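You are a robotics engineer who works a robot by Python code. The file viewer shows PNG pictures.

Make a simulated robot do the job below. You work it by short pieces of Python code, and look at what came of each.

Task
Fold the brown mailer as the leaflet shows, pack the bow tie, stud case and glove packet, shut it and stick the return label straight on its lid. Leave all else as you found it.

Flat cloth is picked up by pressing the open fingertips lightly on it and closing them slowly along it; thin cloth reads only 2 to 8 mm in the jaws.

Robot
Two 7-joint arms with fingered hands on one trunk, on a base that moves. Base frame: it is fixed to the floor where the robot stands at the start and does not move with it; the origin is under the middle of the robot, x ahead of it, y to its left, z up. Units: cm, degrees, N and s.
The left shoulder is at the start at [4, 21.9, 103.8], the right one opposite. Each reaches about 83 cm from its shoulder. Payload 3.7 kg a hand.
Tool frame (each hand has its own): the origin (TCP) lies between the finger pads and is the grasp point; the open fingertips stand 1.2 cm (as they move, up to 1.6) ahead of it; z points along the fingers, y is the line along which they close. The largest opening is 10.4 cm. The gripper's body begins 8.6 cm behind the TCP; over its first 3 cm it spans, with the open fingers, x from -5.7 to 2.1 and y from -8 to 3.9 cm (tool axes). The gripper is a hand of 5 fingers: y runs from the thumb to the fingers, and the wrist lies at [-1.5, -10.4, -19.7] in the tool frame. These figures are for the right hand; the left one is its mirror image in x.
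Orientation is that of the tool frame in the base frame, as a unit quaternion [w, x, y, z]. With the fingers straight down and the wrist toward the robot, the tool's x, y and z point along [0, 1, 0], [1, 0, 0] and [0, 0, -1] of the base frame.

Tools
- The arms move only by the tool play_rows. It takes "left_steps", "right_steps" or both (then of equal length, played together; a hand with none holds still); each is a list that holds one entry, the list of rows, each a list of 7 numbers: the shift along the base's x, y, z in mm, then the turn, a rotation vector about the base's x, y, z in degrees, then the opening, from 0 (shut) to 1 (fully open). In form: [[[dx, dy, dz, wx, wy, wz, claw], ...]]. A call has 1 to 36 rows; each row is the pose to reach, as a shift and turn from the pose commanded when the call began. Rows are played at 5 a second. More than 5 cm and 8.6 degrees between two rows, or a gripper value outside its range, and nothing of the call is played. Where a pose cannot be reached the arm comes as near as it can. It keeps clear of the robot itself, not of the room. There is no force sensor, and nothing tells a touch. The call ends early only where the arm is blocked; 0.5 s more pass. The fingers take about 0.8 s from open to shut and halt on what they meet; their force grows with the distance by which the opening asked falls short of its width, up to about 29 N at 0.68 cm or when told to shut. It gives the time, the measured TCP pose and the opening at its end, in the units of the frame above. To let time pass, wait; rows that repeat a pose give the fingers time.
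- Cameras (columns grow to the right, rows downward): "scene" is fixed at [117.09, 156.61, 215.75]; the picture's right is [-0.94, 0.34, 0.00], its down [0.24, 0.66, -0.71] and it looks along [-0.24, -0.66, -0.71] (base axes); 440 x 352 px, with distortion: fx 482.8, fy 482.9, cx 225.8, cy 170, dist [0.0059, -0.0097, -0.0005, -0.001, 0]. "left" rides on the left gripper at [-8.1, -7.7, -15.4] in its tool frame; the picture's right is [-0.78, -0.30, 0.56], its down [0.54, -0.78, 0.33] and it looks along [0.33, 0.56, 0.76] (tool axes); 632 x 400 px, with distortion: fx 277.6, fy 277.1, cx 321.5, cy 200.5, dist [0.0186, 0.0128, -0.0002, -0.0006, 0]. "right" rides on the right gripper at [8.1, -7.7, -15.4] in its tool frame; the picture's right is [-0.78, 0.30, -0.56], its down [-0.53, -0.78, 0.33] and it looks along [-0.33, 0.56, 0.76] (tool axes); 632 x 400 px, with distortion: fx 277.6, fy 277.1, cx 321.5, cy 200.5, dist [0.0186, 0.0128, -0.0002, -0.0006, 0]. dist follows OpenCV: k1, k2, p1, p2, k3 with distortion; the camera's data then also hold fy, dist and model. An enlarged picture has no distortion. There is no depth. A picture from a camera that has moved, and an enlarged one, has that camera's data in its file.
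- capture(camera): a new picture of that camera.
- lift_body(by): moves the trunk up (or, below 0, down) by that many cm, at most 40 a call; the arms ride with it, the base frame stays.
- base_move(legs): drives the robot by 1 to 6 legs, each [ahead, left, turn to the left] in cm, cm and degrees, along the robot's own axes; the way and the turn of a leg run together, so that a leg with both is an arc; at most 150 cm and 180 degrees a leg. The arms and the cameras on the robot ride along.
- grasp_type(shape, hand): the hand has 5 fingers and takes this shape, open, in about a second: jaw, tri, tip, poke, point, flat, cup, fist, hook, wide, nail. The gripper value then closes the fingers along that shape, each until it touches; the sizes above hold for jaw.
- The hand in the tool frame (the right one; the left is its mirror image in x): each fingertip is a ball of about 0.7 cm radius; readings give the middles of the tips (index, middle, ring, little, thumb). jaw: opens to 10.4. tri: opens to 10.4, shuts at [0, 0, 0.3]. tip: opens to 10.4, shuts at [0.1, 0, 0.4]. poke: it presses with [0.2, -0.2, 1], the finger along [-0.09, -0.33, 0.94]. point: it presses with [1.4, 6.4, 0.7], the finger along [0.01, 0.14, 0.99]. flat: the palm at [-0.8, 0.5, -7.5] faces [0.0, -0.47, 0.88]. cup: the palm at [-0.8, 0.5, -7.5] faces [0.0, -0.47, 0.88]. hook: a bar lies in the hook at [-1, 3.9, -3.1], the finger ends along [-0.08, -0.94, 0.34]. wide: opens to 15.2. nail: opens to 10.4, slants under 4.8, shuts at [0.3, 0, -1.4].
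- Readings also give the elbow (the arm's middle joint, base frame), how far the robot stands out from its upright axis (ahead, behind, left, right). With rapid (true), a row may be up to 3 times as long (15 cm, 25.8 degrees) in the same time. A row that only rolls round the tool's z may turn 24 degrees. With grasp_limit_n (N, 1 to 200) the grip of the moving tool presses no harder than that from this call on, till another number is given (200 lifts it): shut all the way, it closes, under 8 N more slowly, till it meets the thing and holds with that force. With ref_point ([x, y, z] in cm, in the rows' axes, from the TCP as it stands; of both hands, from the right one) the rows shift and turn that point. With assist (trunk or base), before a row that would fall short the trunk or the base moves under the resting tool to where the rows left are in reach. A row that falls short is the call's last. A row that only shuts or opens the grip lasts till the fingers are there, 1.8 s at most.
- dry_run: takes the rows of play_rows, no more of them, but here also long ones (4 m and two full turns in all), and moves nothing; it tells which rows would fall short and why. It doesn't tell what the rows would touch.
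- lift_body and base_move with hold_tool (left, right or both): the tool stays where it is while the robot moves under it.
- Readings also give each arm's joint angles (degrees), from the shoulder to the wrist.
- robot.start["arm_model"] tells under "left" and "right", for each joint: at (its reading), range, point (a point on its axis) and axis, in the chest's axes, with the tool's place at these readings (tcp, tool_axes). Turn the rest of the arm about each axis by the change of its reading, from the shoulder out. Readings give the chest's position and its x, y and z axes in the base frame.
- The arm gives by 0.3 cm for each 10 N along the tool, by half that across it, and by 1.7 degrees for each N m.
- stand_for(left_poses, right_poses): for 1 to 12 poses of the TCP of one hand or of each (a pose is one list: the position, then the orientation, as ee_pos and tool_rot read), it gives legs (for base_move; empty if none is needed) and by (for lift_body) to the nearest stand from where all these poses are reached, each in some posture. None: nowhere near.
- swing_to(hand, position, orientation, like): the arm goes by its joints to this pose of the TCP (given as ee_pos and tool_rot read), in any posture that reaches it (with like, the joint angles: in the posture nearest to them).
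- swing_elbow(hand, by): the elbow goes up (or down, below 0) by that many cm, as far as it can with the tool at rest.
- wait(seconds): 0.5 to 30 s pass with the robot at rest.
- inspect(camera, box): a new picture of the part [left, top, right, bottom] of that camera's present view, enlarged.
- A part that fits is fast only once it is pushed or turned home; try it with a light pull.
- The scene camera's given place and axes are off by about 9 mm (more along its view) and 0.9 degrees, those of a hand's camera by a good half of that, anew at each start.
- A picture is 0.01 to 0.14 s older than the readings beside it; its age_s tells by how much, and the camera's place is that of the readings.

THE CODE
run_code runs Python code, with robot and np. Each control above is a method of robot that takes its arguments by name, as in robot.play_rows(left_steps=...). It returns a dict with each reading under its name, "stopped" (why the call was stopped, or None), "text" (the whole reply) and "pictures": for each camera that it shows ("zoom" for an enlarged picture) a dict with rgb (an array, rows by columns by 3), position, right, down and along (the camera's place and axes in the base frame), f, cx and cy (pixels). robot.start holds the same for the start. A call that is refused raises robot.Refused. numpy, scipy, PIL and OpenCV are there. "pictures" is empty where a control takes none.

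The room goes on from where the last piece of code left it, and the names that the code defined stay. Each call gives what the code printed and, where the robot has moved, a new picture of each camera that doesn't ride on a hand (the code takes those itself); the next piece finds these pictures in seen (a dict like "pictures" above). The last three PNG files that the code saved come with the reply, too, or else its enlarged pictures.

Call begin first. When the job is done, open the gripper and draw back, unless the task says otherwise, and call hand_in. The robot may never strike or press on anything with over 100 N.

Request:
begin()

```text
The code runs in /workdir/runs/start0.
time_s: 0.0
left_ee_pos: [37.51, 39.8, 102.4]
left_tool_rot: [0.001, 0.708, 0.707, -0.001]
left_finger_gap: 10.36
left_shape: jaw
left_fingertips: [[-0.54, 5.89, 0.32], [1.1, 5.94, 0.43], [2.85, 6.01, 0.01], [4.27, 5.64, -1.85], [0.05, -5.92, 0.15]]
left_joint angles: [11.5, 94.1, 24.8, 117.3, 92.9, -87.6, 29.0]
left_elbow: [5.16, 53.67, 107.21]
right_ee_pos: [42.6, 2.2, 108.45]
right_tool_rot: [0.0, 0.707, 0.707, 0.0]
right_finger_gap: 10.37
right_shape: jaw
right_fingertips: [[0.56, 5.77, 0.38], [-1.07, 5.92, 0.37], [-2.84, 5.94, -0.05], [-4.28, 5.67, -1.89], [0.0, -5.85, 0.21]]
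right_joint angles: [117.0, 12.9, -73.0, 96.9, -98.2, 105.5, -98.5]
right_elbow: [31.81, -27.18, 118.36]
trunk travel left (down, up): [-27.5, 19.6]
robot x, y, heading: [0.18, -0.11, 0.2]
stands out: [50.2, 40.9, 60.4, 33.1]
chest position: [0.14, 0.18, 103.77]
chest axes: [[1.0, 0.0, -0.0007], [0.0, 1.0, -0.002], [0.0007, 0.002, 1.0]]
at 0 s; pictures: scene
```

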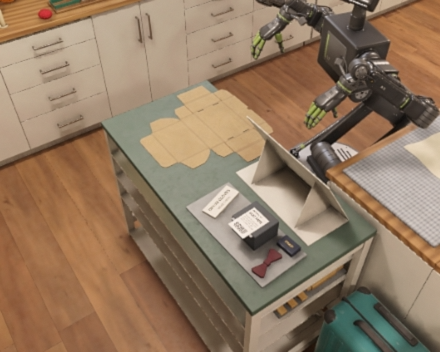

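```python
from PIL import Image
import json
print({k:v for k,v in robot.start.items() if k not in ('pictures','text')})
def save(p,name,s=1):
    im=Image.fromarray(p['rgb'])
    if s!=1: im=im.resize((int(im.width*s),int(im.height*s)),Image.LANCZOS)
    im.save(name)
r=robot.inspect(camera='scene',box=[120,70,380,310]); print(r['text']); save(r['pictures']['zoom'],'a.png')
r=robot.capture(camera='left'); L=r['pictures']['left']; save(L,'l.png',1.5); print({k:v for k,v in L.items() if k!='rgb'})
r=robot.capture(camera='right'); R=r['pictures']['right']; save(R,'r.png',1.5)
```

```text
{'stopped': None, 'time_s': 0.0, 'left_ee_pos': [37.51, 39.8, 102.4], 'left_tool_rot': [0.001, 0.708, 0.707, -0.001], 'left_finger_gap': 10.36, 'left_shape': 'jaw', 'left_fingertips': [[-0.54, 5.89, 0.32], [1.1, 5.94, 0.43], [2.85, 6.01, 0.01], [4.27, 5.64, -1.85], [0.05, -5.92, 0.15]], 'left_joint angles': [11.5, 94.1, 24.8, 117.3, 92.9, -87.6, 29.0], 'left_elbow': [5.16, 53.67, 107.21], 'right_ee_pos': [42.6, 2.2, 108.45], 'right_tool_rot': [0.0, 0.707, 0.707, 0.0], 'right_finger_gap': 10.37, 'right_shape': 'jaw', 'right_fingertips': [[0.56, 5.77, 0.38], [-1.07, 5.92, 0.37], [-2.84, 5.94, -0.05], [-4.28, 5.67, -1.89], [0.0, -5.85, 0.21]], 'right_joint angles': [117.0, 12.9, -73.0, 96.9, -98.2, 105.5, -98.5], 'right_elbow': [31.81, -27.18, 118.36], 'trunk travel left (down, up)': [-27.5, 19.6], 'robot x, y, heading': [0.18, -0.11, 0.2], 'stands out': [50.2, 40.9, 60.4, 33.1], 'chest position': [0.14, 0.18, 103.77], 'chest axes': [[1.0, 0.0, -0.0007], [0.0, 1.0, -0.002], [0.0007, 0.002, 1.0]], 'arm_model': {'left': {'at': [11.51, 94.11, 24.78, 117.32, 92.91, -87.63, 28.96], 'range': [[-66.0, 170.0], [-23.0, 147.0], [-147.0, 147.0], [2.0, 144.0], [-164.0, 164.0], [-115.0, 115.0], [-172.0, 172.0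]], 'point': [[3.93, 14.86, 0.09], [3.93, 21.71, 0.1], [3.79, 31.2, 0.79], [5.08, 53.28, 3.58], [12.57, 50.48, 8.86], [26.95, 40.81, 18.66], [30.27, 40.82, 14.27]], 'axis': [[0.0, -1.0, -0.002], [0.9797, -0.0004, 0.2002], [0.0143, -0.9973, -0.0722], [0.5919, 0.0666, -0.8032], [-0.7226, 0.4854, -0.4922], [-0.3867, -0.874, -0.2943], [-0.6024, -0.0022, 0.7982]], 'slides': [False, False, False, False, False, False, False], 'tcp': [37.41, 39.37, -1.06], 'tool_axes': [[0.0003, 1.0, 0.003], [1.0, -0.0003, 0.0007], [0.0007, 0.003, -1.0]]}, 'right': {'at': [117.0, 12.85, -73.04, 96.87, -98.24, 105.53, -98.51], 'range': [[-66.0, 170.0], [-23.0, 147.0], [-147.0, 147.0], [2.0, 144.0], [-164.0, 164.0], [-115.0, 115.0], [-172.0, 172.0]], 'point': [[3.93, -15.27, 0.03], [3.93, -22.12, 0.02], [12.19, -24.24, 4.23], [31.59, -27.34, 14.78], [32.88, -18.64, 18.58], [31.94, 0.31, 24.61], [35.25, 0.33, 20.22]], 'axis': [[0.0, -1.0, -0.002], [0.4545, 0.0018, -0.8907], [0.8684, -0.2233, 0.4427], [-0.4926, -0.286, 0.822], [-0.0473, 0.9519, 0.3028], [-0.7894, 0.1501, -0.5953], [0.6024, 0.0025, -0.7982]], 'slides': [False, False, False, False, False, False, False], 'tcp': [42.4, 1.87, 4.9], 'tool_axes': [[0.0002, 1.0, 0.0033], [1.0, -0.0002, 0.0007], [0.0007, 0.0033, -1.0]]}}}
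1.46 times; it has an f, cx and cy of its own
{'position': array([ 29.89,  31.69, 117.88]), 'right': array([-0.2956, -0.7769, -0.5559]), 'down': array([-0.7774,  0.5338, -0.3326]), 'along': array([ 0.5552,  0.3339, -0.7617]), 'f': 277.6, 'cx': 321.5, 'cy': 200.5, 'fy': 277.1, 'dist': array([ 0.0186,  0.0128, -0.0002, -0.0006,  0.    ]), 'model': 'radial', 'age_s': 0.025}
at 0 s; pictures: a.png, l.png, r.png
```

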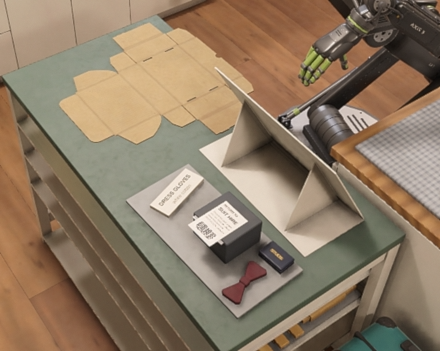

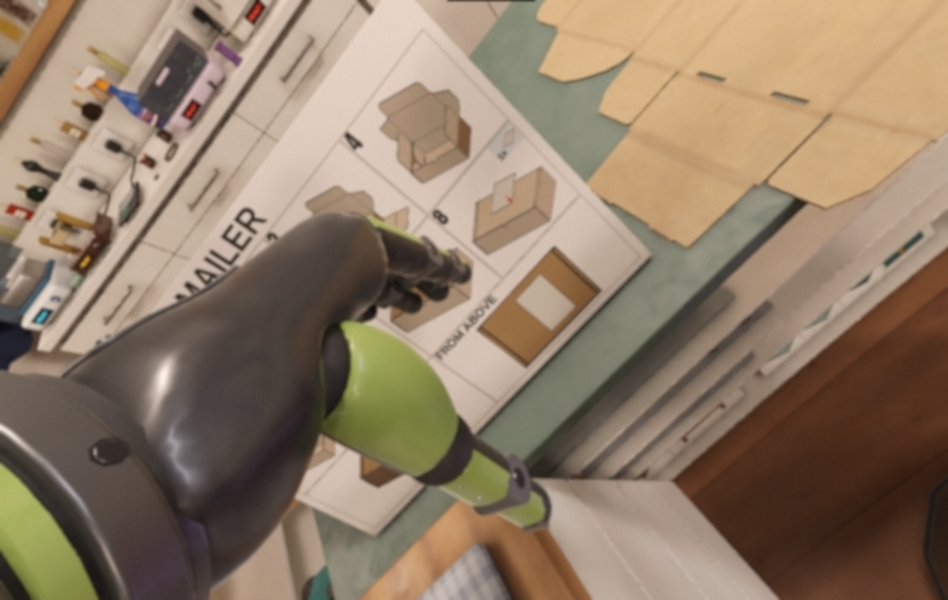

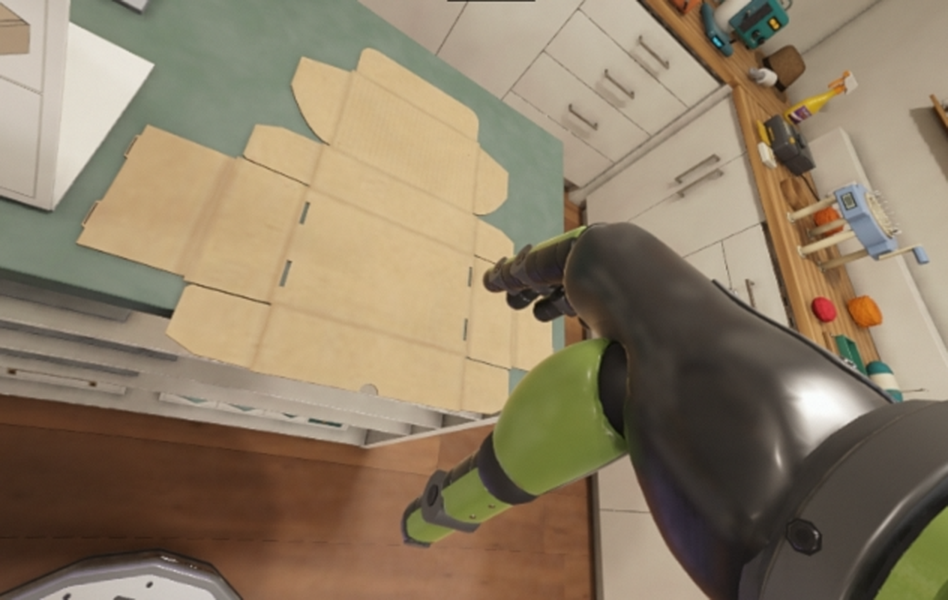

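```python
import cv2
from scipy.spatial.transform import Rotation as Rot
np.set_printoptions(precision=2,suppress=True,linewidth=160)
def q2R(q): return Rot.from_quat([q[1],q[2],q[3],q[0]]).as_matrix()
def R2q(R):
    q=Rot.from_matrix(R).as_quat(); return [float(q[3]),float(q[0]),float(q[1]),float(q[2])]
def Kof(p):
    return np.array([[p['f'],0,p['cx']],[0,p.get('fy',p['f']),p['cy']],[0,0,1.]]), np.array(p.get('dist',np.zeros(5)),float)
def ray(p,u,v):
    K,d=Kof(p)
    x,y=cv2.undistortPoints(np.array([[[u,v]]],float),K,d)[0,0]
    w=x*np.array(p['right'])+y*np.array(p['down'])+np.array(p['along'])
    return np.array(p['position'],float),w/np.linalg.norm(w)
def onz(p,u,v,z):
    o,w=ray(p,u,v); return o+w*(z-o[2])/w[2]
def proj(p,P):
    P=np.atleast_2d(np.array(P,float))-np.array(p['position'])
    c=np.stack([P@np.array(p['right']),P@np.array(p['down']),P@np.array(p['along'])],1)
    K,d=Kof(p)
    return cv2.projectPoints(c,np.zeros(3),np.zeros(3),K,d)[0][:,0]
def tri(obs):
    A=np.zeros((3,3));b=np.zeros(3);rs=[ray(*o) for o in obs]
    for o,w in rs:
        M=np.eye(3)-np.outer(w,w);A+=M;b+=M@o
    X=np.linalg.solve(A,b)
    return X,[round(float(np.linalg.norm(np.cross(X-o,w))),2) for o,w in rs]
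# corner of left side panel
print(tri([(L,690/1.5,247/1.5),(R,78/1.5,243/1.5)]))
print(tri([(L,590/1.5,183/1.5),(R,147/1.5,125/1.5)]))
print(tri([(L,711/1.5,76/1.5),(R,305/1.5,212/1.5)]))
print(tri([(L,790/1.5,97/1.5),(R,286/1.5,273/1.5)]))
print(tri([(L,651/1.5,256/1.5),(R,52/1.5,210/1.5)]))
r=robot.inspect(camera='left',box=[180,0,450,260]); save(r['pictures']['zoom'],'a.png',2);print(r['pictures']['zoom']['rgb'].shape)
```

```text
(array([48.75, 27.04, 80.3 ]), [0.33, 0.33])
(array([61.58, 30.78, 80.65]), [0.3, 0.3])
(array([63.85, 15.71, 79.98]), [0.54, 0.54])
(array([56.05, 13.41, 80.23]), [0.54, 0.54])
(array([50.33, 30.09, 79.84]), [0.32, 0.32])
(396, 632, 3)
at 0 s; pictures: a.png
```

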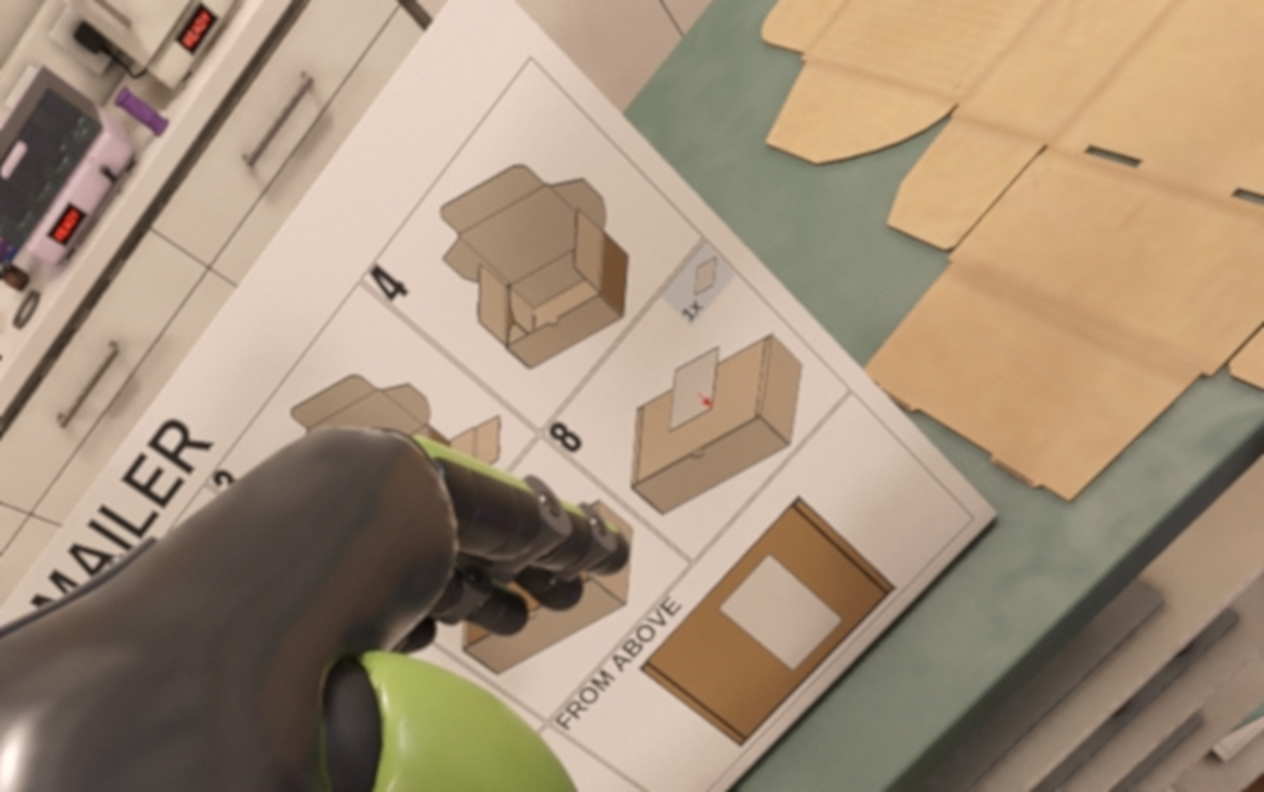

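```python
S=robot.start['pictures']['scene']
for uv in [(103,122),(208,80),(377,230),(252,314)]: print(onz(S,*uv,80))
for z in (85,90,95): print(z,onz(S,326,173,z),onz(S,440,278,z))
st=dict(robot.start)
cmd={}
def sync(r,hands=('left','right'),grip=False):
    for h in hands:
        g=cmd[h][2] if h in cmd else 1.0
        cmd[h]=[np.array(r[h+'_ee_pos'],float),q2R(r[h+'_tool_rot']),g]
sync(st)
def upd(r):
    global st
    st=r
def brief(r=None,hands=('left','right')):
    r=r or st
    for h in hands:
        e=np.array(r[h+'_ee_pos'])-cmd[h][0]
        er=np.degrees(Rot.from_matrix(q2R(r[h+'_tool_rot'])@cmd[h][1].T).as_rotvec())
        print(h,r[h+'_ee_pos'],'err',e,'rot',np.round(er,1),'gap',r[h+'_finger_gap'],'j',r[h+'_joint angles'],'elb',r[h+'_elbow'])
    if r.get('stopped'): print('STOPPED',r['stopped'])
def interp(start,wps,step=3.0,astep=7.0):
    out=[];p0,R0,g0=start
    for (p,R,g) in wps:
        p=p0 if p is None else np.array(p,float);R=R0 if R is None else R;g=g0 if g is None else g
        rv=Rot.from_matrix(R@R0.T).as_rotvec()
        n=max(1,int(np.ceil(max(np.linalg.norm(p-p0)/step,np.degrees(np.linalg.norm(rv))/astep)-1e-9)))
        for i in range(1,n+1):
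            t=i/n; out.append([p0+(p-p0)*t,Rot.from_rotvec(rv*t).as_matrix()@R0,g0+(g-g0)*t])
        p0,R0,g0=p,R,g
    return out
def rows_of(h,poses,base=None):
    p0,R0,_=base or cmd[h]
    return [[float(x) for x in list((p-p0)*10)+list(np.degrees(Rot.from_matrix(R@R0.T).as_rotvec()))+[min(1,max(0,g))]] for p,R,g in poses]
def play(paths,quiet=False,**kw):
    n=max(len(v) for v in paths.values())
    paths={h:list(v)+[v[-1]]*(n-len(v)) for h,v in paths.items()}
    for i in range(0,n,36):
        a={h+'_steps':[rows_of(h,v[i:i+36])] for h,v in paths.items()}
        r=robot.play_rows(**a,**kw); upd(r)
        for h,v in paths.items(): cmd[h]=list(v[i:i+36][-1])
        if r['stopped']:
            print(r['text']); sync(r,tuple(paths)); return False
    if not quiet: brief(r,tuple(paths))
    return True
def go(h,p=None,R=None,g=None,step=3.0,astep=7.0,**kw):
    return play({h:interp(cmd[h],[(p,R,g)],step,astep)},**kw)
def path(h,wps,step=3.0,astep=7.0,**kw):
    return play({h:interp(cmd[h],wps,step,astep)},**kw)
def dry(h,wps,step=4.5,astep=8.0):
    ps=interp(cmd[h],wps,step,astep)
    if len(ps)>36: ps=[ps[int(round(i))] for i in np.linspace(0,len(ps)-1,36)]
    r=robot.dry_run(**{h+'_steps':[rows_of(h,ps)]}); print(r['text']); return r
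def rot(ax,a): return Rot.from_euler(ax,a,degrees=True).as_matrix()
RD=np.array([[0,1,0],[1,0,0],[0,0,-1.]]).T
def cap(c,name=None,s=1.5):
    p=robot.capture(camera=c)['pictures'][c]
    if name: save(p,name,s)
    return p
def zoom(c,box,name=None,s=1.5):
    p=robot.inspect(camera=c,box=[int(b) for b in box])['pictures']['zoom']
    if name: save(p,name,s)
    return p
dry('left',[([33,52,112],rot('z',25)@rot('y',-20)@RD,1)])
```

```text
[111.07 -17.38  80.  ]
[ 57.36 -32.    80.  ]
[30.59 75.8  80.  ]
[84.38 90.55 80.  ]
85 [36.98 48.57 85.  ] [ 25.66 101.86  85.  ]
90 [40.04 52.7  90.  ] [ 29.16 103.95  90.  ]
95 [43.11 56.83 95.  ] [ 32.65 106.05  95.  ]
every row is in reach
left fingertips at the last pose, as now bent (base frame): [[38.3, 53.7, 113.8], [37.7, 55.3, 113.8], [36.9, 56.8, 114.2], [35.4, 57.7, 115.9], [28.0, 49.5, 109.9]]
at 0 s; pictures: scene
```

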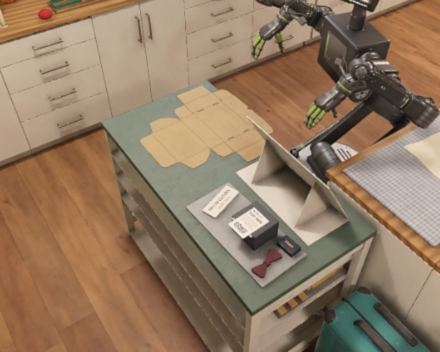

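```python
go('left',[33,54,108],rot('z',30)@rot('y',-5)@RD)
L=cap('left','l.png',2)
```

```text
left [33.26, 54.14, 108.09] err [0.26 0.14 0.09] rot [0.  0.2 0.1] gap 10.36 j [21.1, 85.0, 35.0, 105.8, 69.6, -112.3, 29.5] elb [6.17, 53.44, 103.0]
at 2 s; pictures: scene, l.png
```

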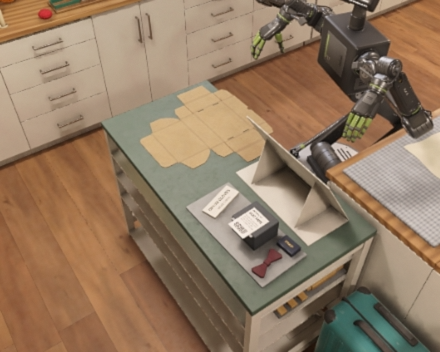

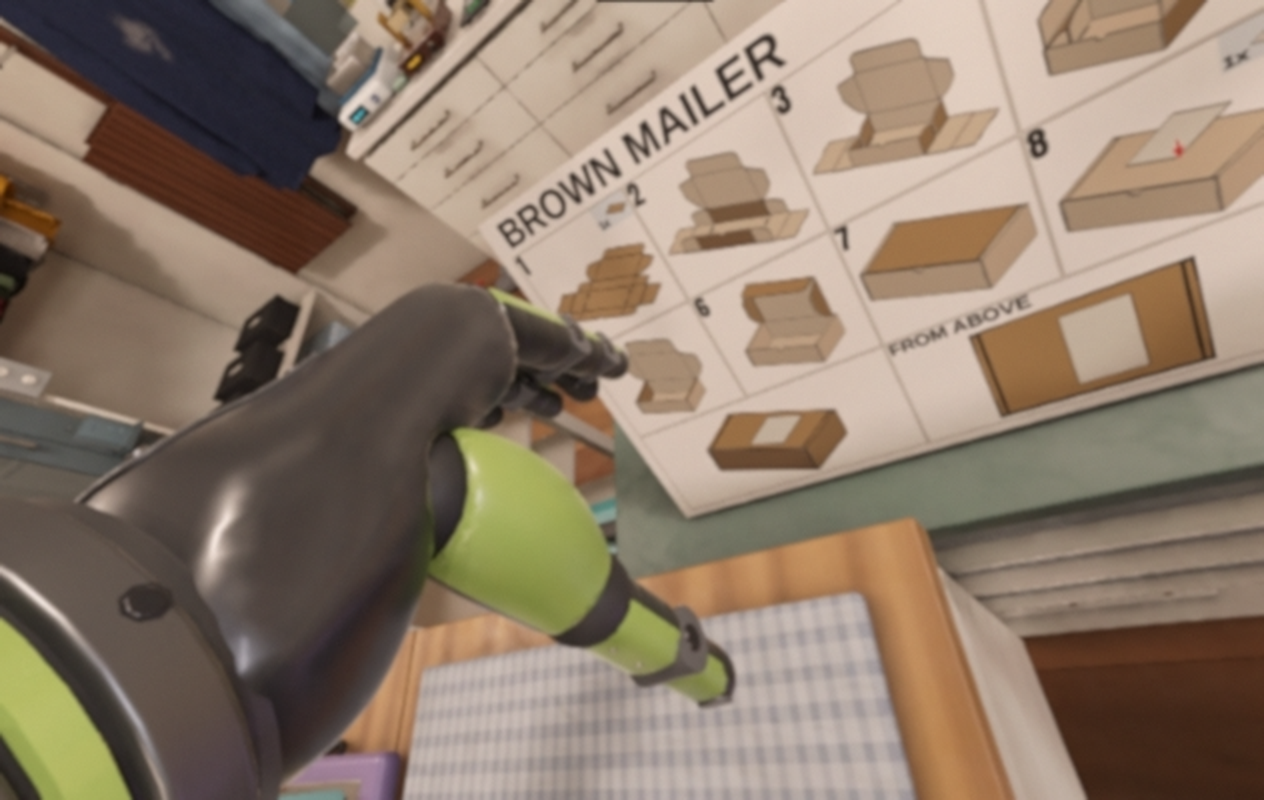

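```python
zoom('left',[270,55,420,165],'a.png',2)
zoom('left',[390,0,540,110],'b.png',2)
zoom('left',[300,115,460,245],'c.png',2)
```

```text
at 2 s; pictures: a.png, b.png, c.png
```

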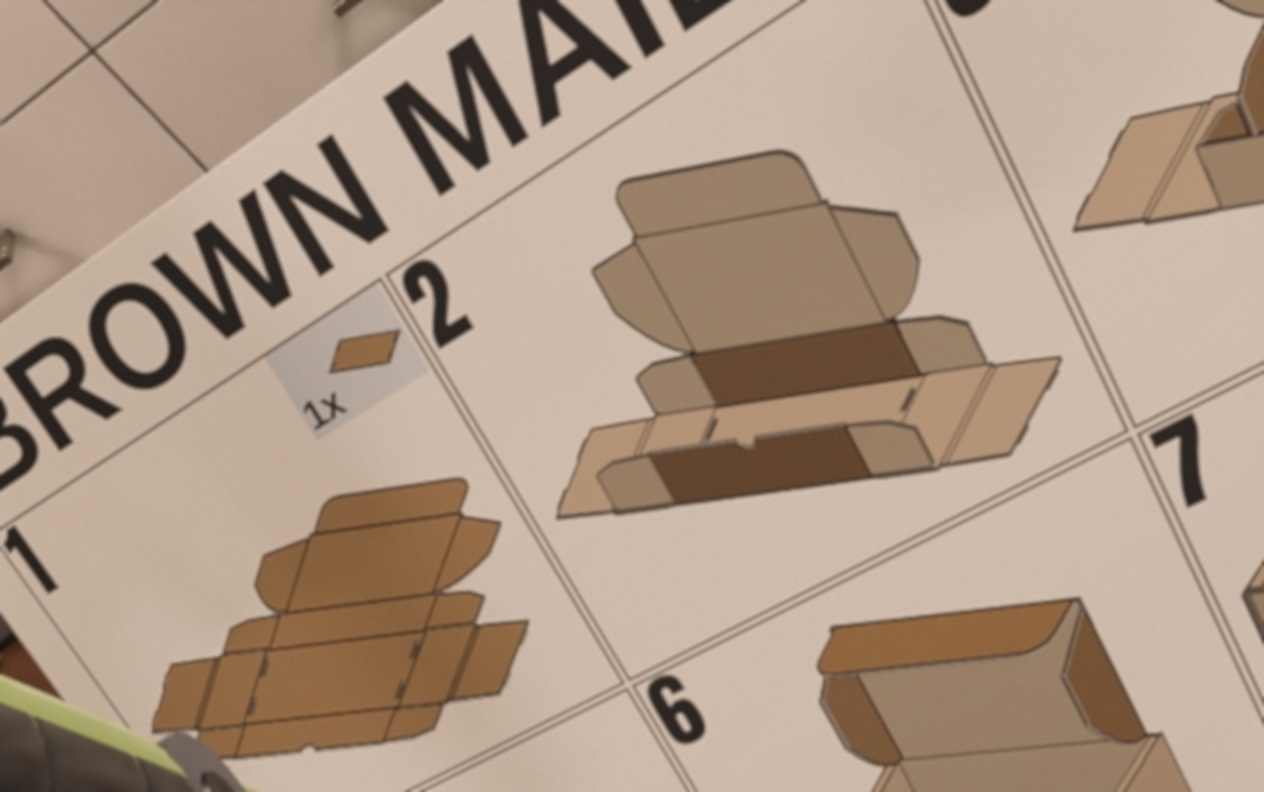

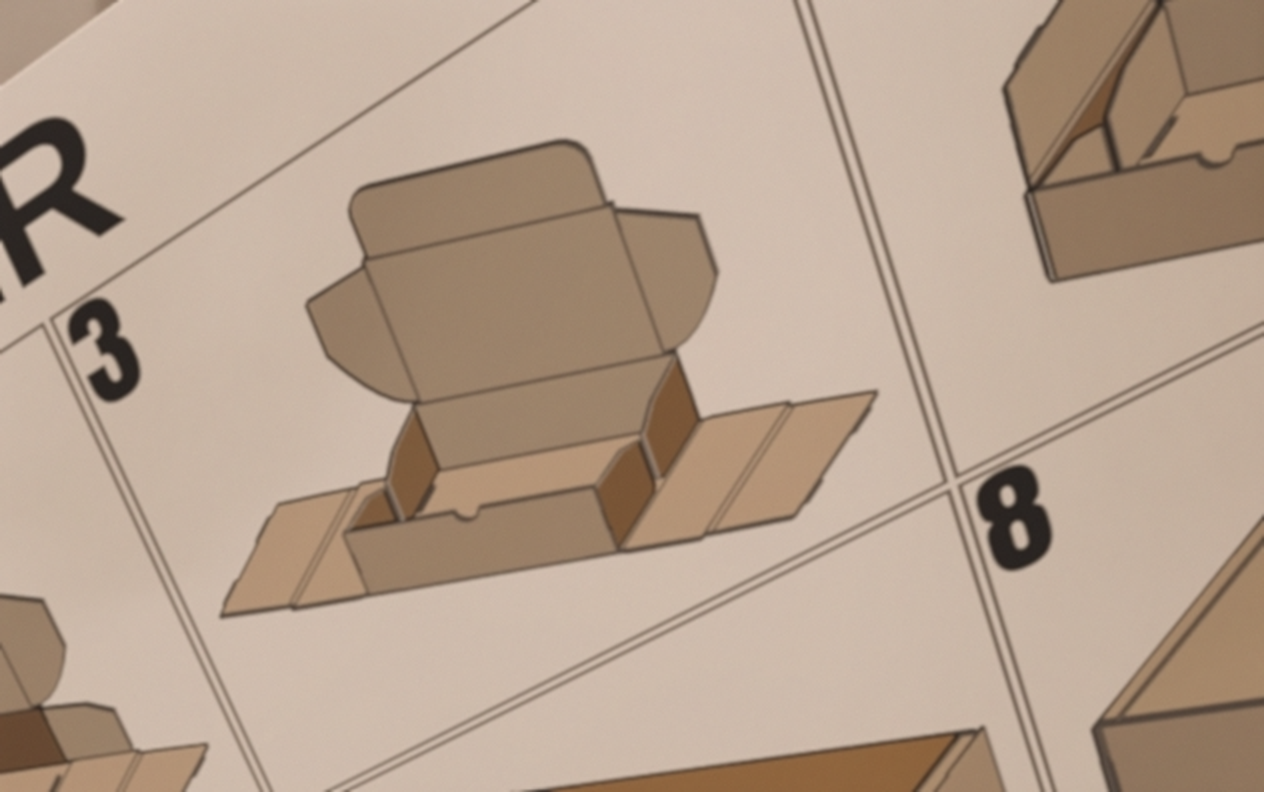

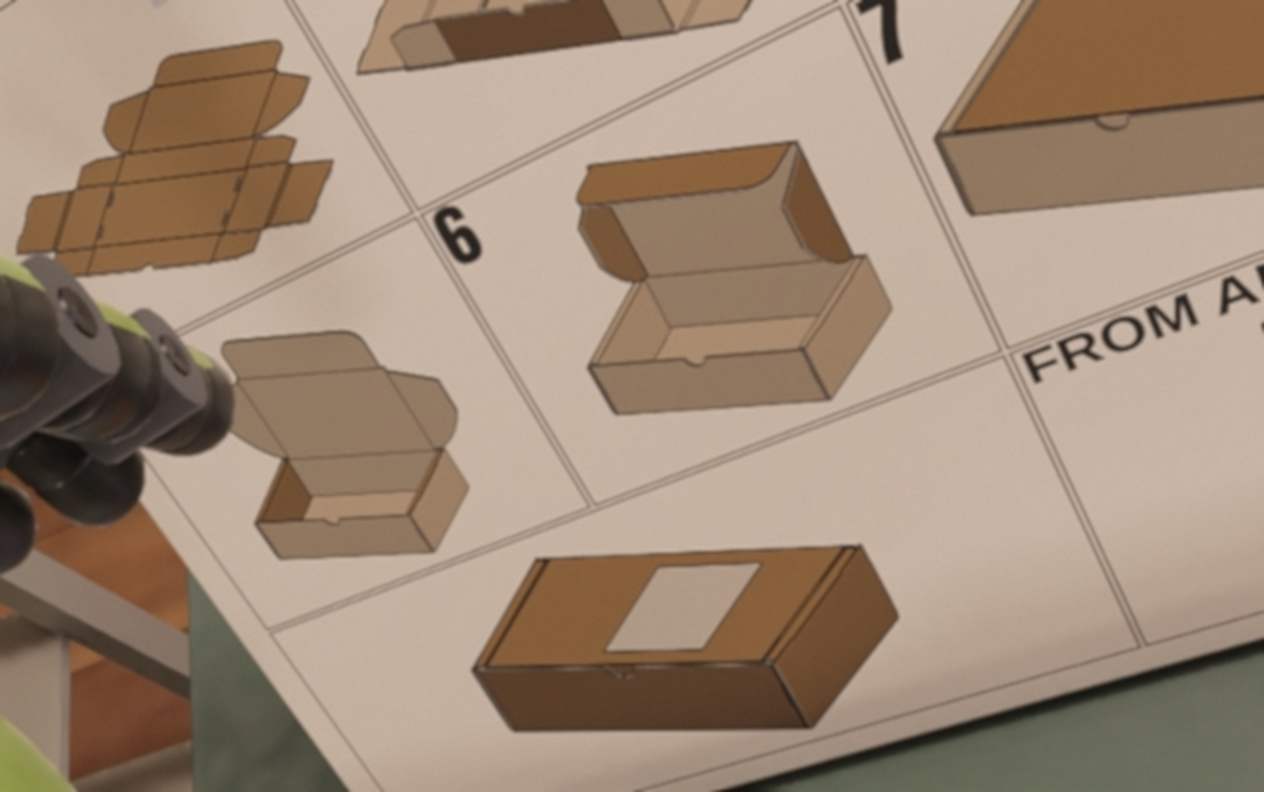

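```python
zoom('left',[440,70,632,230],'c.png',2)
from PIL import ImageDraw
def ortho(p,z,c,ang,w,h,ppc=20,name=None,grid=5):
    # picture up = +x' (away), picture left = +y'
    Rz=rot('z',ang)[:2,:2]
    W,H=int(w*ppc),int(h*ppc)
    uu,vv=np.meshgrid(np.arange(W),np.arange(H))
    loc=np.stack([(H/2-vv)/ppc,(W/2-uu)/ppc],-1).reshape(-1,2)
    P=np.c_[loc@Rz.T+np.array(c[:2]),np.full(len(loc),z)]
    Q=P-np.array(p['position']); cz=Q@np.array(p['along']);x=Q@np.array(p['right'])/cz;y=Q@np.array(p['down'])/cz
    K,d=Kof(p);r2=x*x+y*y;k=1+d[0]*r2+d[1]*r2*r2
    xd=x*k+2*d[2]*x*y+d[3]*(r2+2*x*x);yd=y*k+d[2]*(r2+2*y*y)+2*d[3]*x*y
    mu=(K[0,0]*xd+K[0,2]);mv=(K[1,1]*yd+K[1,2]);mu[cz<0]=-9
    im=cv2.remap(p['rgb'],mu.reshape(H,W).astype(np.float32),mv.reshape(H,W).astype(np.float32),cv2.INTER_CUBIC)
    if name:
        I=Image.fromarray(im);D=ImageDraw.Draw(I)
        if grid:
            for a in np.arange(-100,101,grid):
                for b in np.arange(-100,101,grid):
                    u=W/2-b*ppc;v=H/2-a*ppc
                    D.line([u-3,v,u+3,v],fill=(255,0,0));D.line([u,v-3,u,v+3],fill=(255,0,0))
                D.text((2,H/2-a*ppc-5),str(a),fill=(255,255,0));D.text((W/2-a*ppc-5,2),str(a),fill=(255,255,0))
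        I.save(name)
    return im
ortho(R,80.2,[70,5],14,64,60,18,'a.png')
Z=zoom('scene',[130,75,290,185])
ortho(Z,80.2,[70,5],14,64,60,18,'b.png');
```

```text
at 2 s; pictures: c.png, a.png, b.png
```

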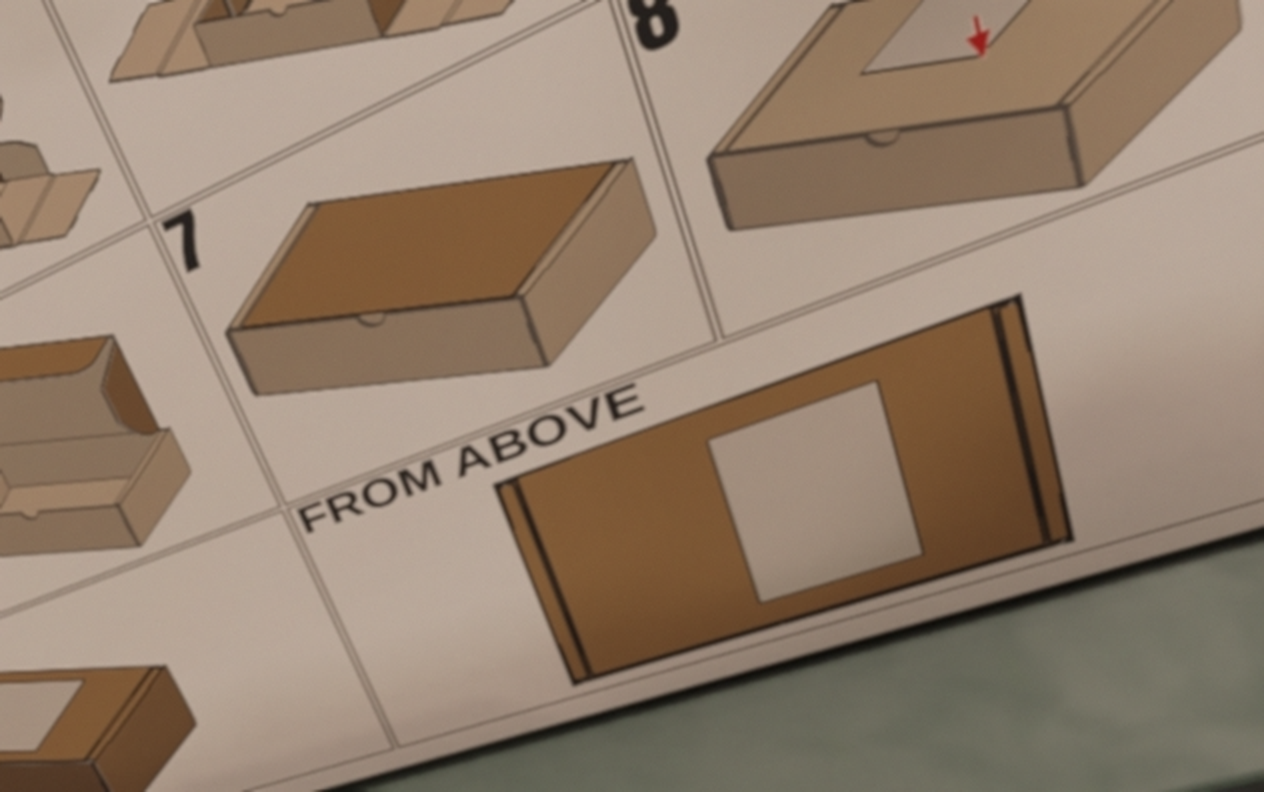

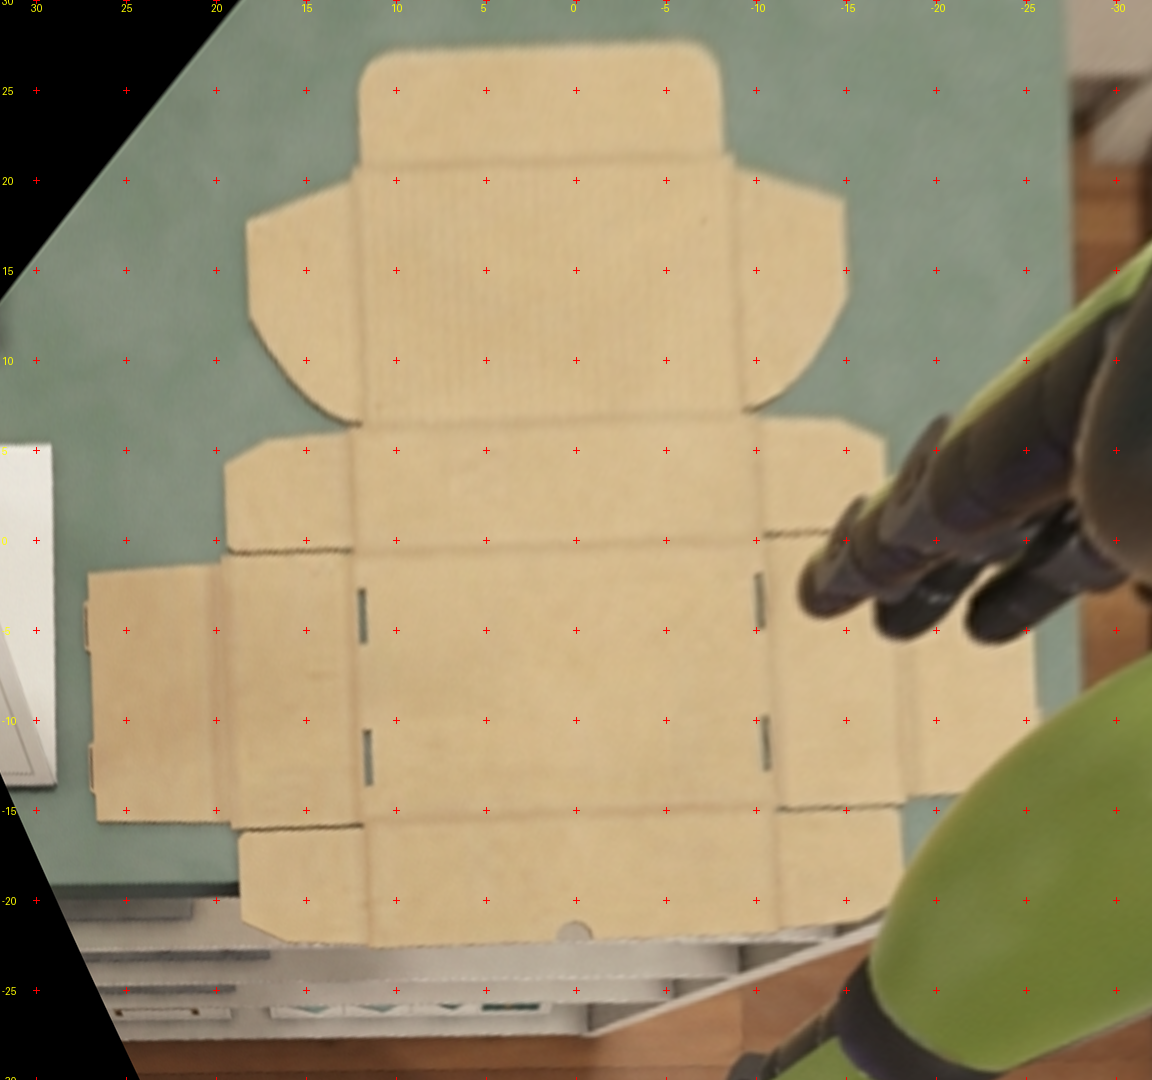

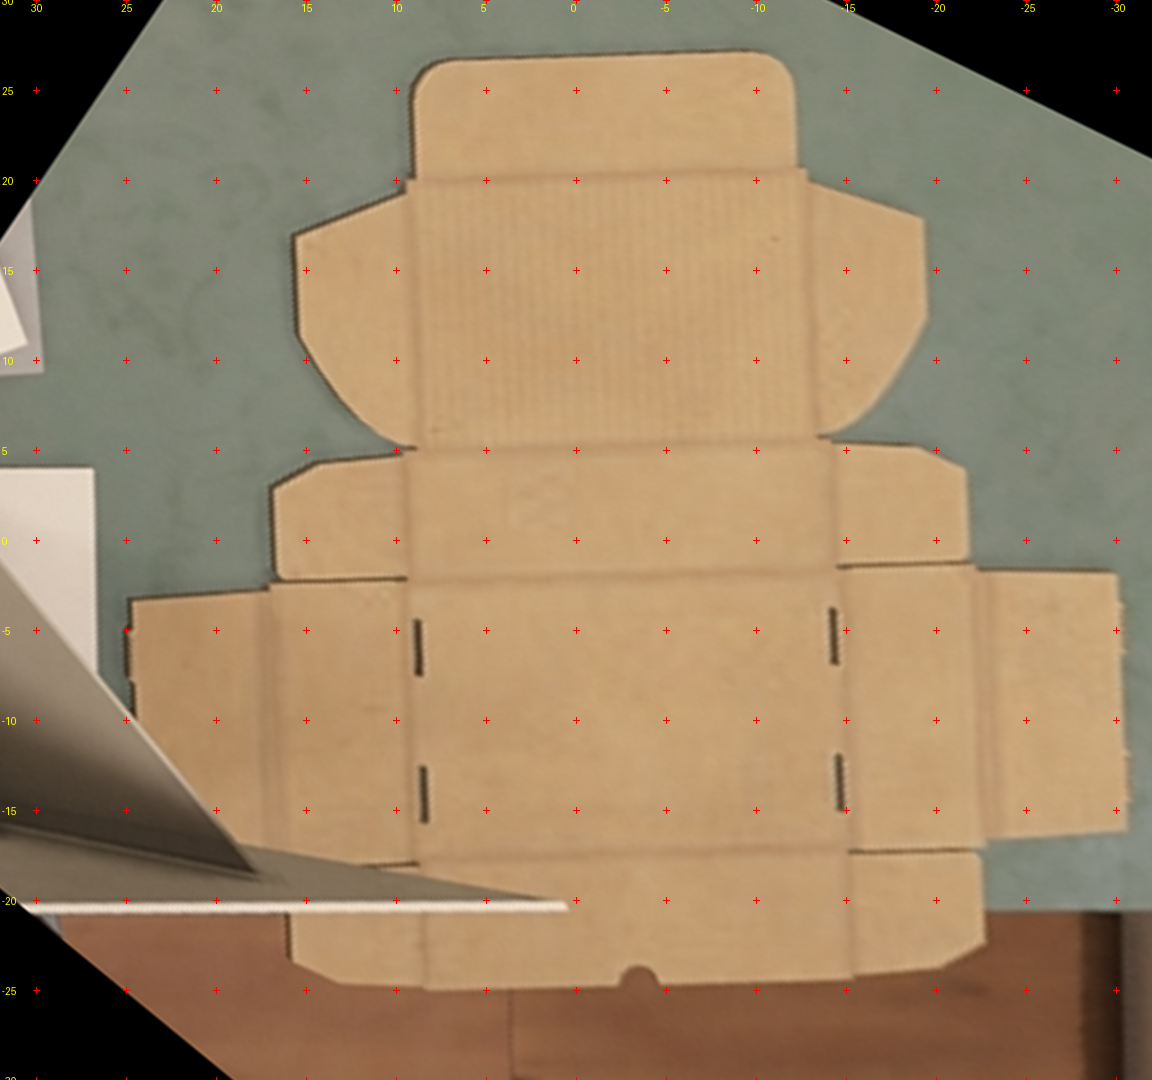

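```python
import time
Z2=zoom('scene',[180,175,320,295],'a.png',2.5)
ortho(Z2,80.2,[70,5]+rot('z',14)[:2,:2]@np.array([12,50]),14,60,44,18,'b.png')
S=cap('scene')
ortho(S,0,[60,-20],0,400,400,2.5,'c.png',grid=20);
```

```text
at 2 s; pictures: a.png, b.png, c.png
```

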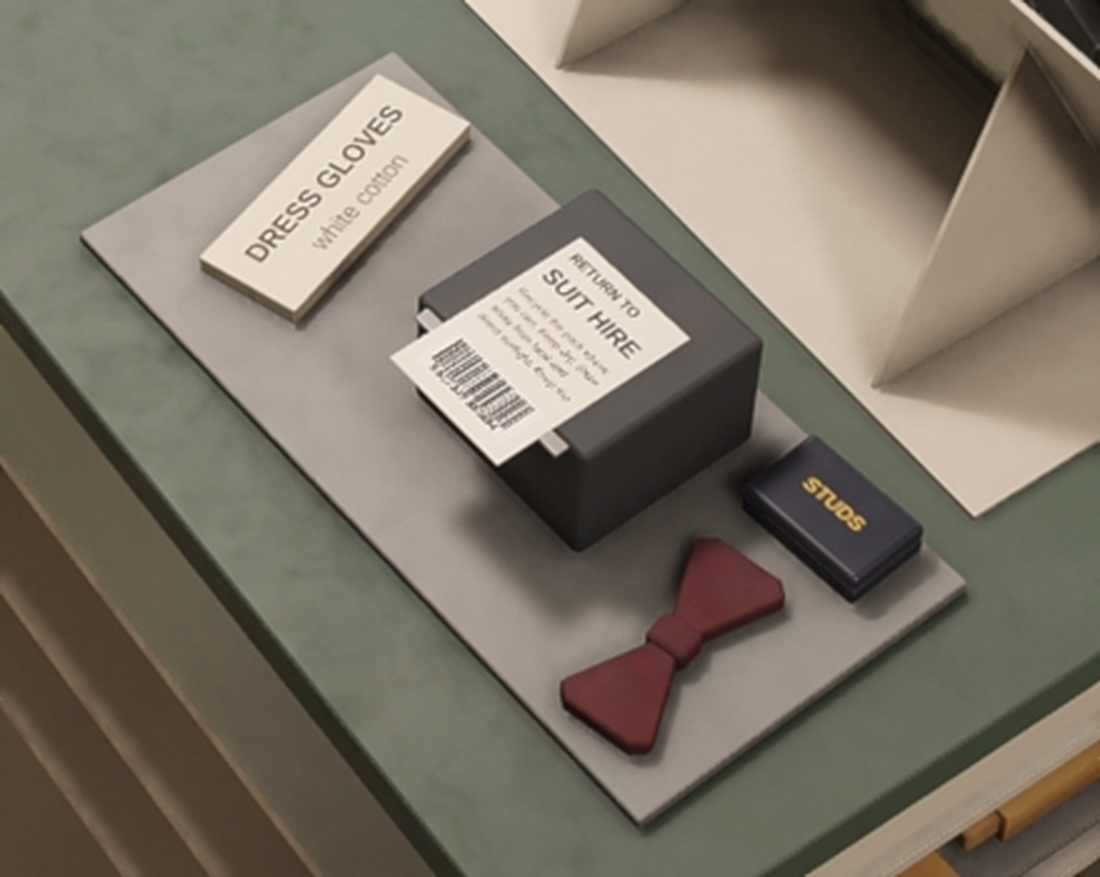

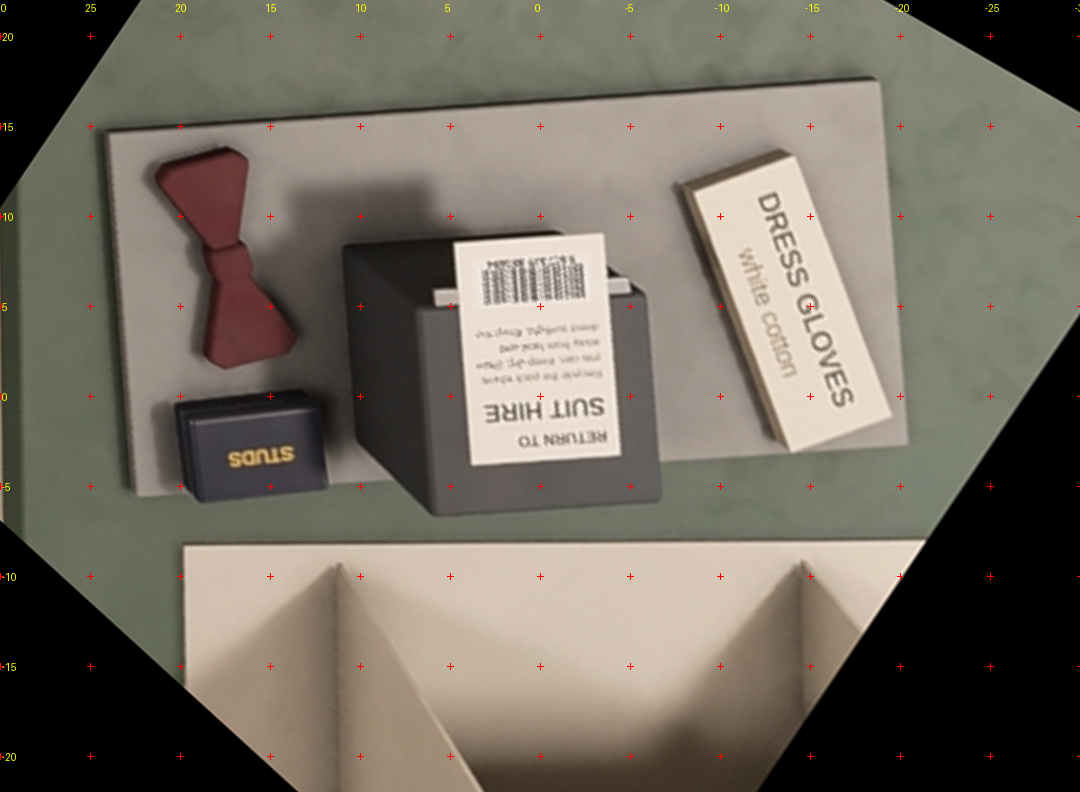

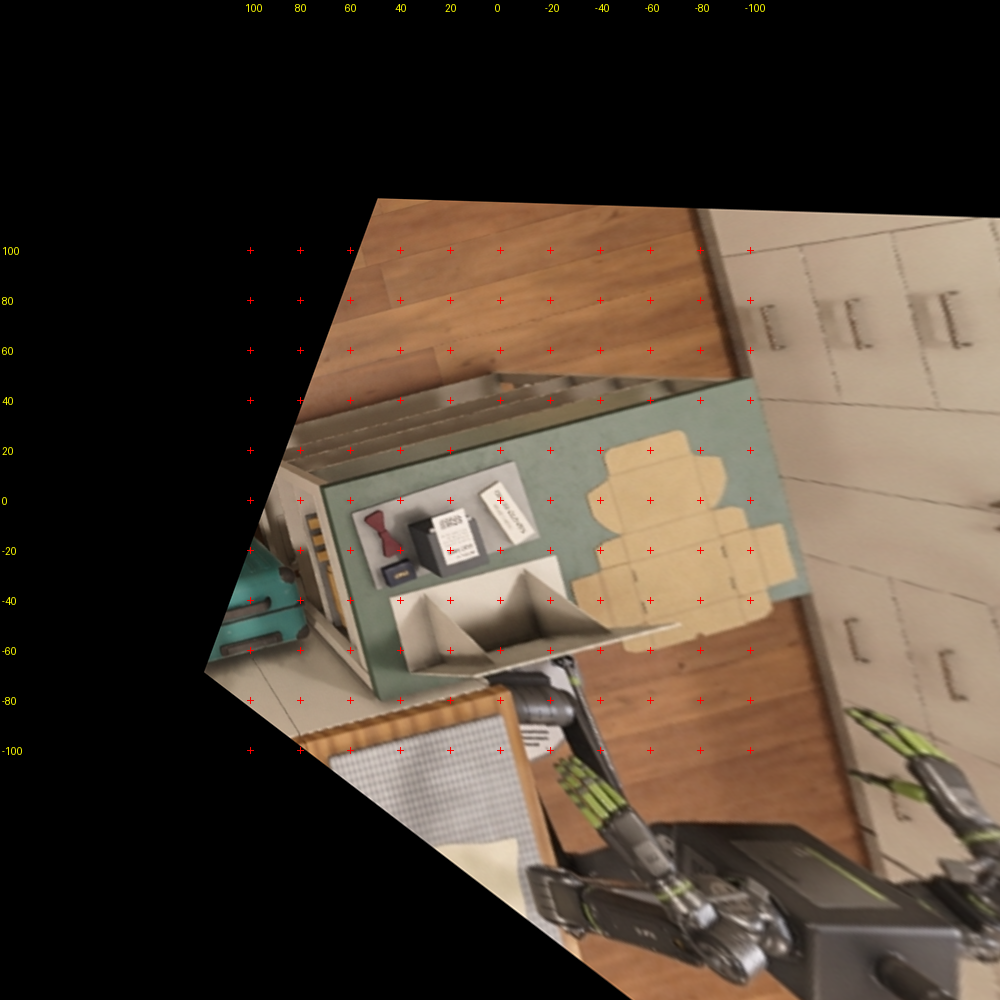

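```python
go('left',[36,26,108],RD)
go('right',[40,-12,108],RD)
TC=np.array([70,5,0.]);TA=14.0;RT=rot('z',TA)
def T(x,y,z): return TC+RT@np.array([x,y,z],float)
def iT(P): return (np.array(P,float)-TC)@RT
print(T(-60,0,0))
r=robot.base_move(legs=[[0,-9.5,0],[11.5,0,0],[0,0,14]]);upd(r);sync(r);print(r['text'])
R=cap('right','r.png');L=cap('left','l.png')
```

```text
left [35.84, 26.06, 108.39] err [-0.16  0.06  0.39] rot [ 0.  -0.   0.2] gap 10.36 j [-0.5, 122.0, 40.1, 122.8, 110.2, -75.4, 50.6] elb [5.56, 47.91, 121.49]
right [39.95, -11.89, 108.15] err [-0.05  0.11  0.15] rot [-0.1  0.1  0. ] gap 10.37 j [124.2, 40.2, -78.9, 115.1, -87.9, 99.4, -105.1] elb [25.0, -40.89, 118.57]
[11.78 -9.52  0.  ]
time_s: 9.8
left_ee_pos: [39.96, 24.02, 108.31]
left_tool_rot: [0.0, 0.614, 0.789, 0.0]
left_finger_gap: 10.37
left_shape: jaw
left_fingertips: [[-0.54, 5.89, 0.32], [1.1, 5.94, 0.43], [2.85, 6.01, 0.01], [4.27, 5.64, -1.85], [0.05, -5.92, 0.15]]
left_joint angles: [-0.4, 121.9, 40.1, 122.6, 110.3, -75.5, 50.4]
left_elbow: [5.26, 38.1, 121.77]
right_ee_pos: [53.03, -11.74, 108.2]
right_tool_rot: [0.001, 0.616, 0.788, 0.0]
right_finger_gap: 10.35
right_shape: jaw
right_fingertips: [[0.56, 5.77, 0.38], [-1.07, 5.92, 0.37], [-2.84, 5.94, -0.05], [-4.28, 5.67, -1.89], [0.0, -5.85, 0.21]]
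right_joint angles: [124.3, 40.2, -78.9, 115.1, -87.9, 99.4, -105.1]
right_elbow: [45.35, -43.48, 118.74]
trunk travel left (down, up): [-27.6, 19.5]
robot x, y, heading: [10.74, -9.85, 13.8]
stands out: [47.6, 40.9, 56.0, 47.6]
chest position: [11.4, -9.76, 103.84]
chest axes: [[0.9701, 0.2427, -0.0005], [-0.2427, 0.9701, -0.0004], [0.0004, 0.0005, 1.0]]
at 10 s; pictures: scene, r.png, l.png
```

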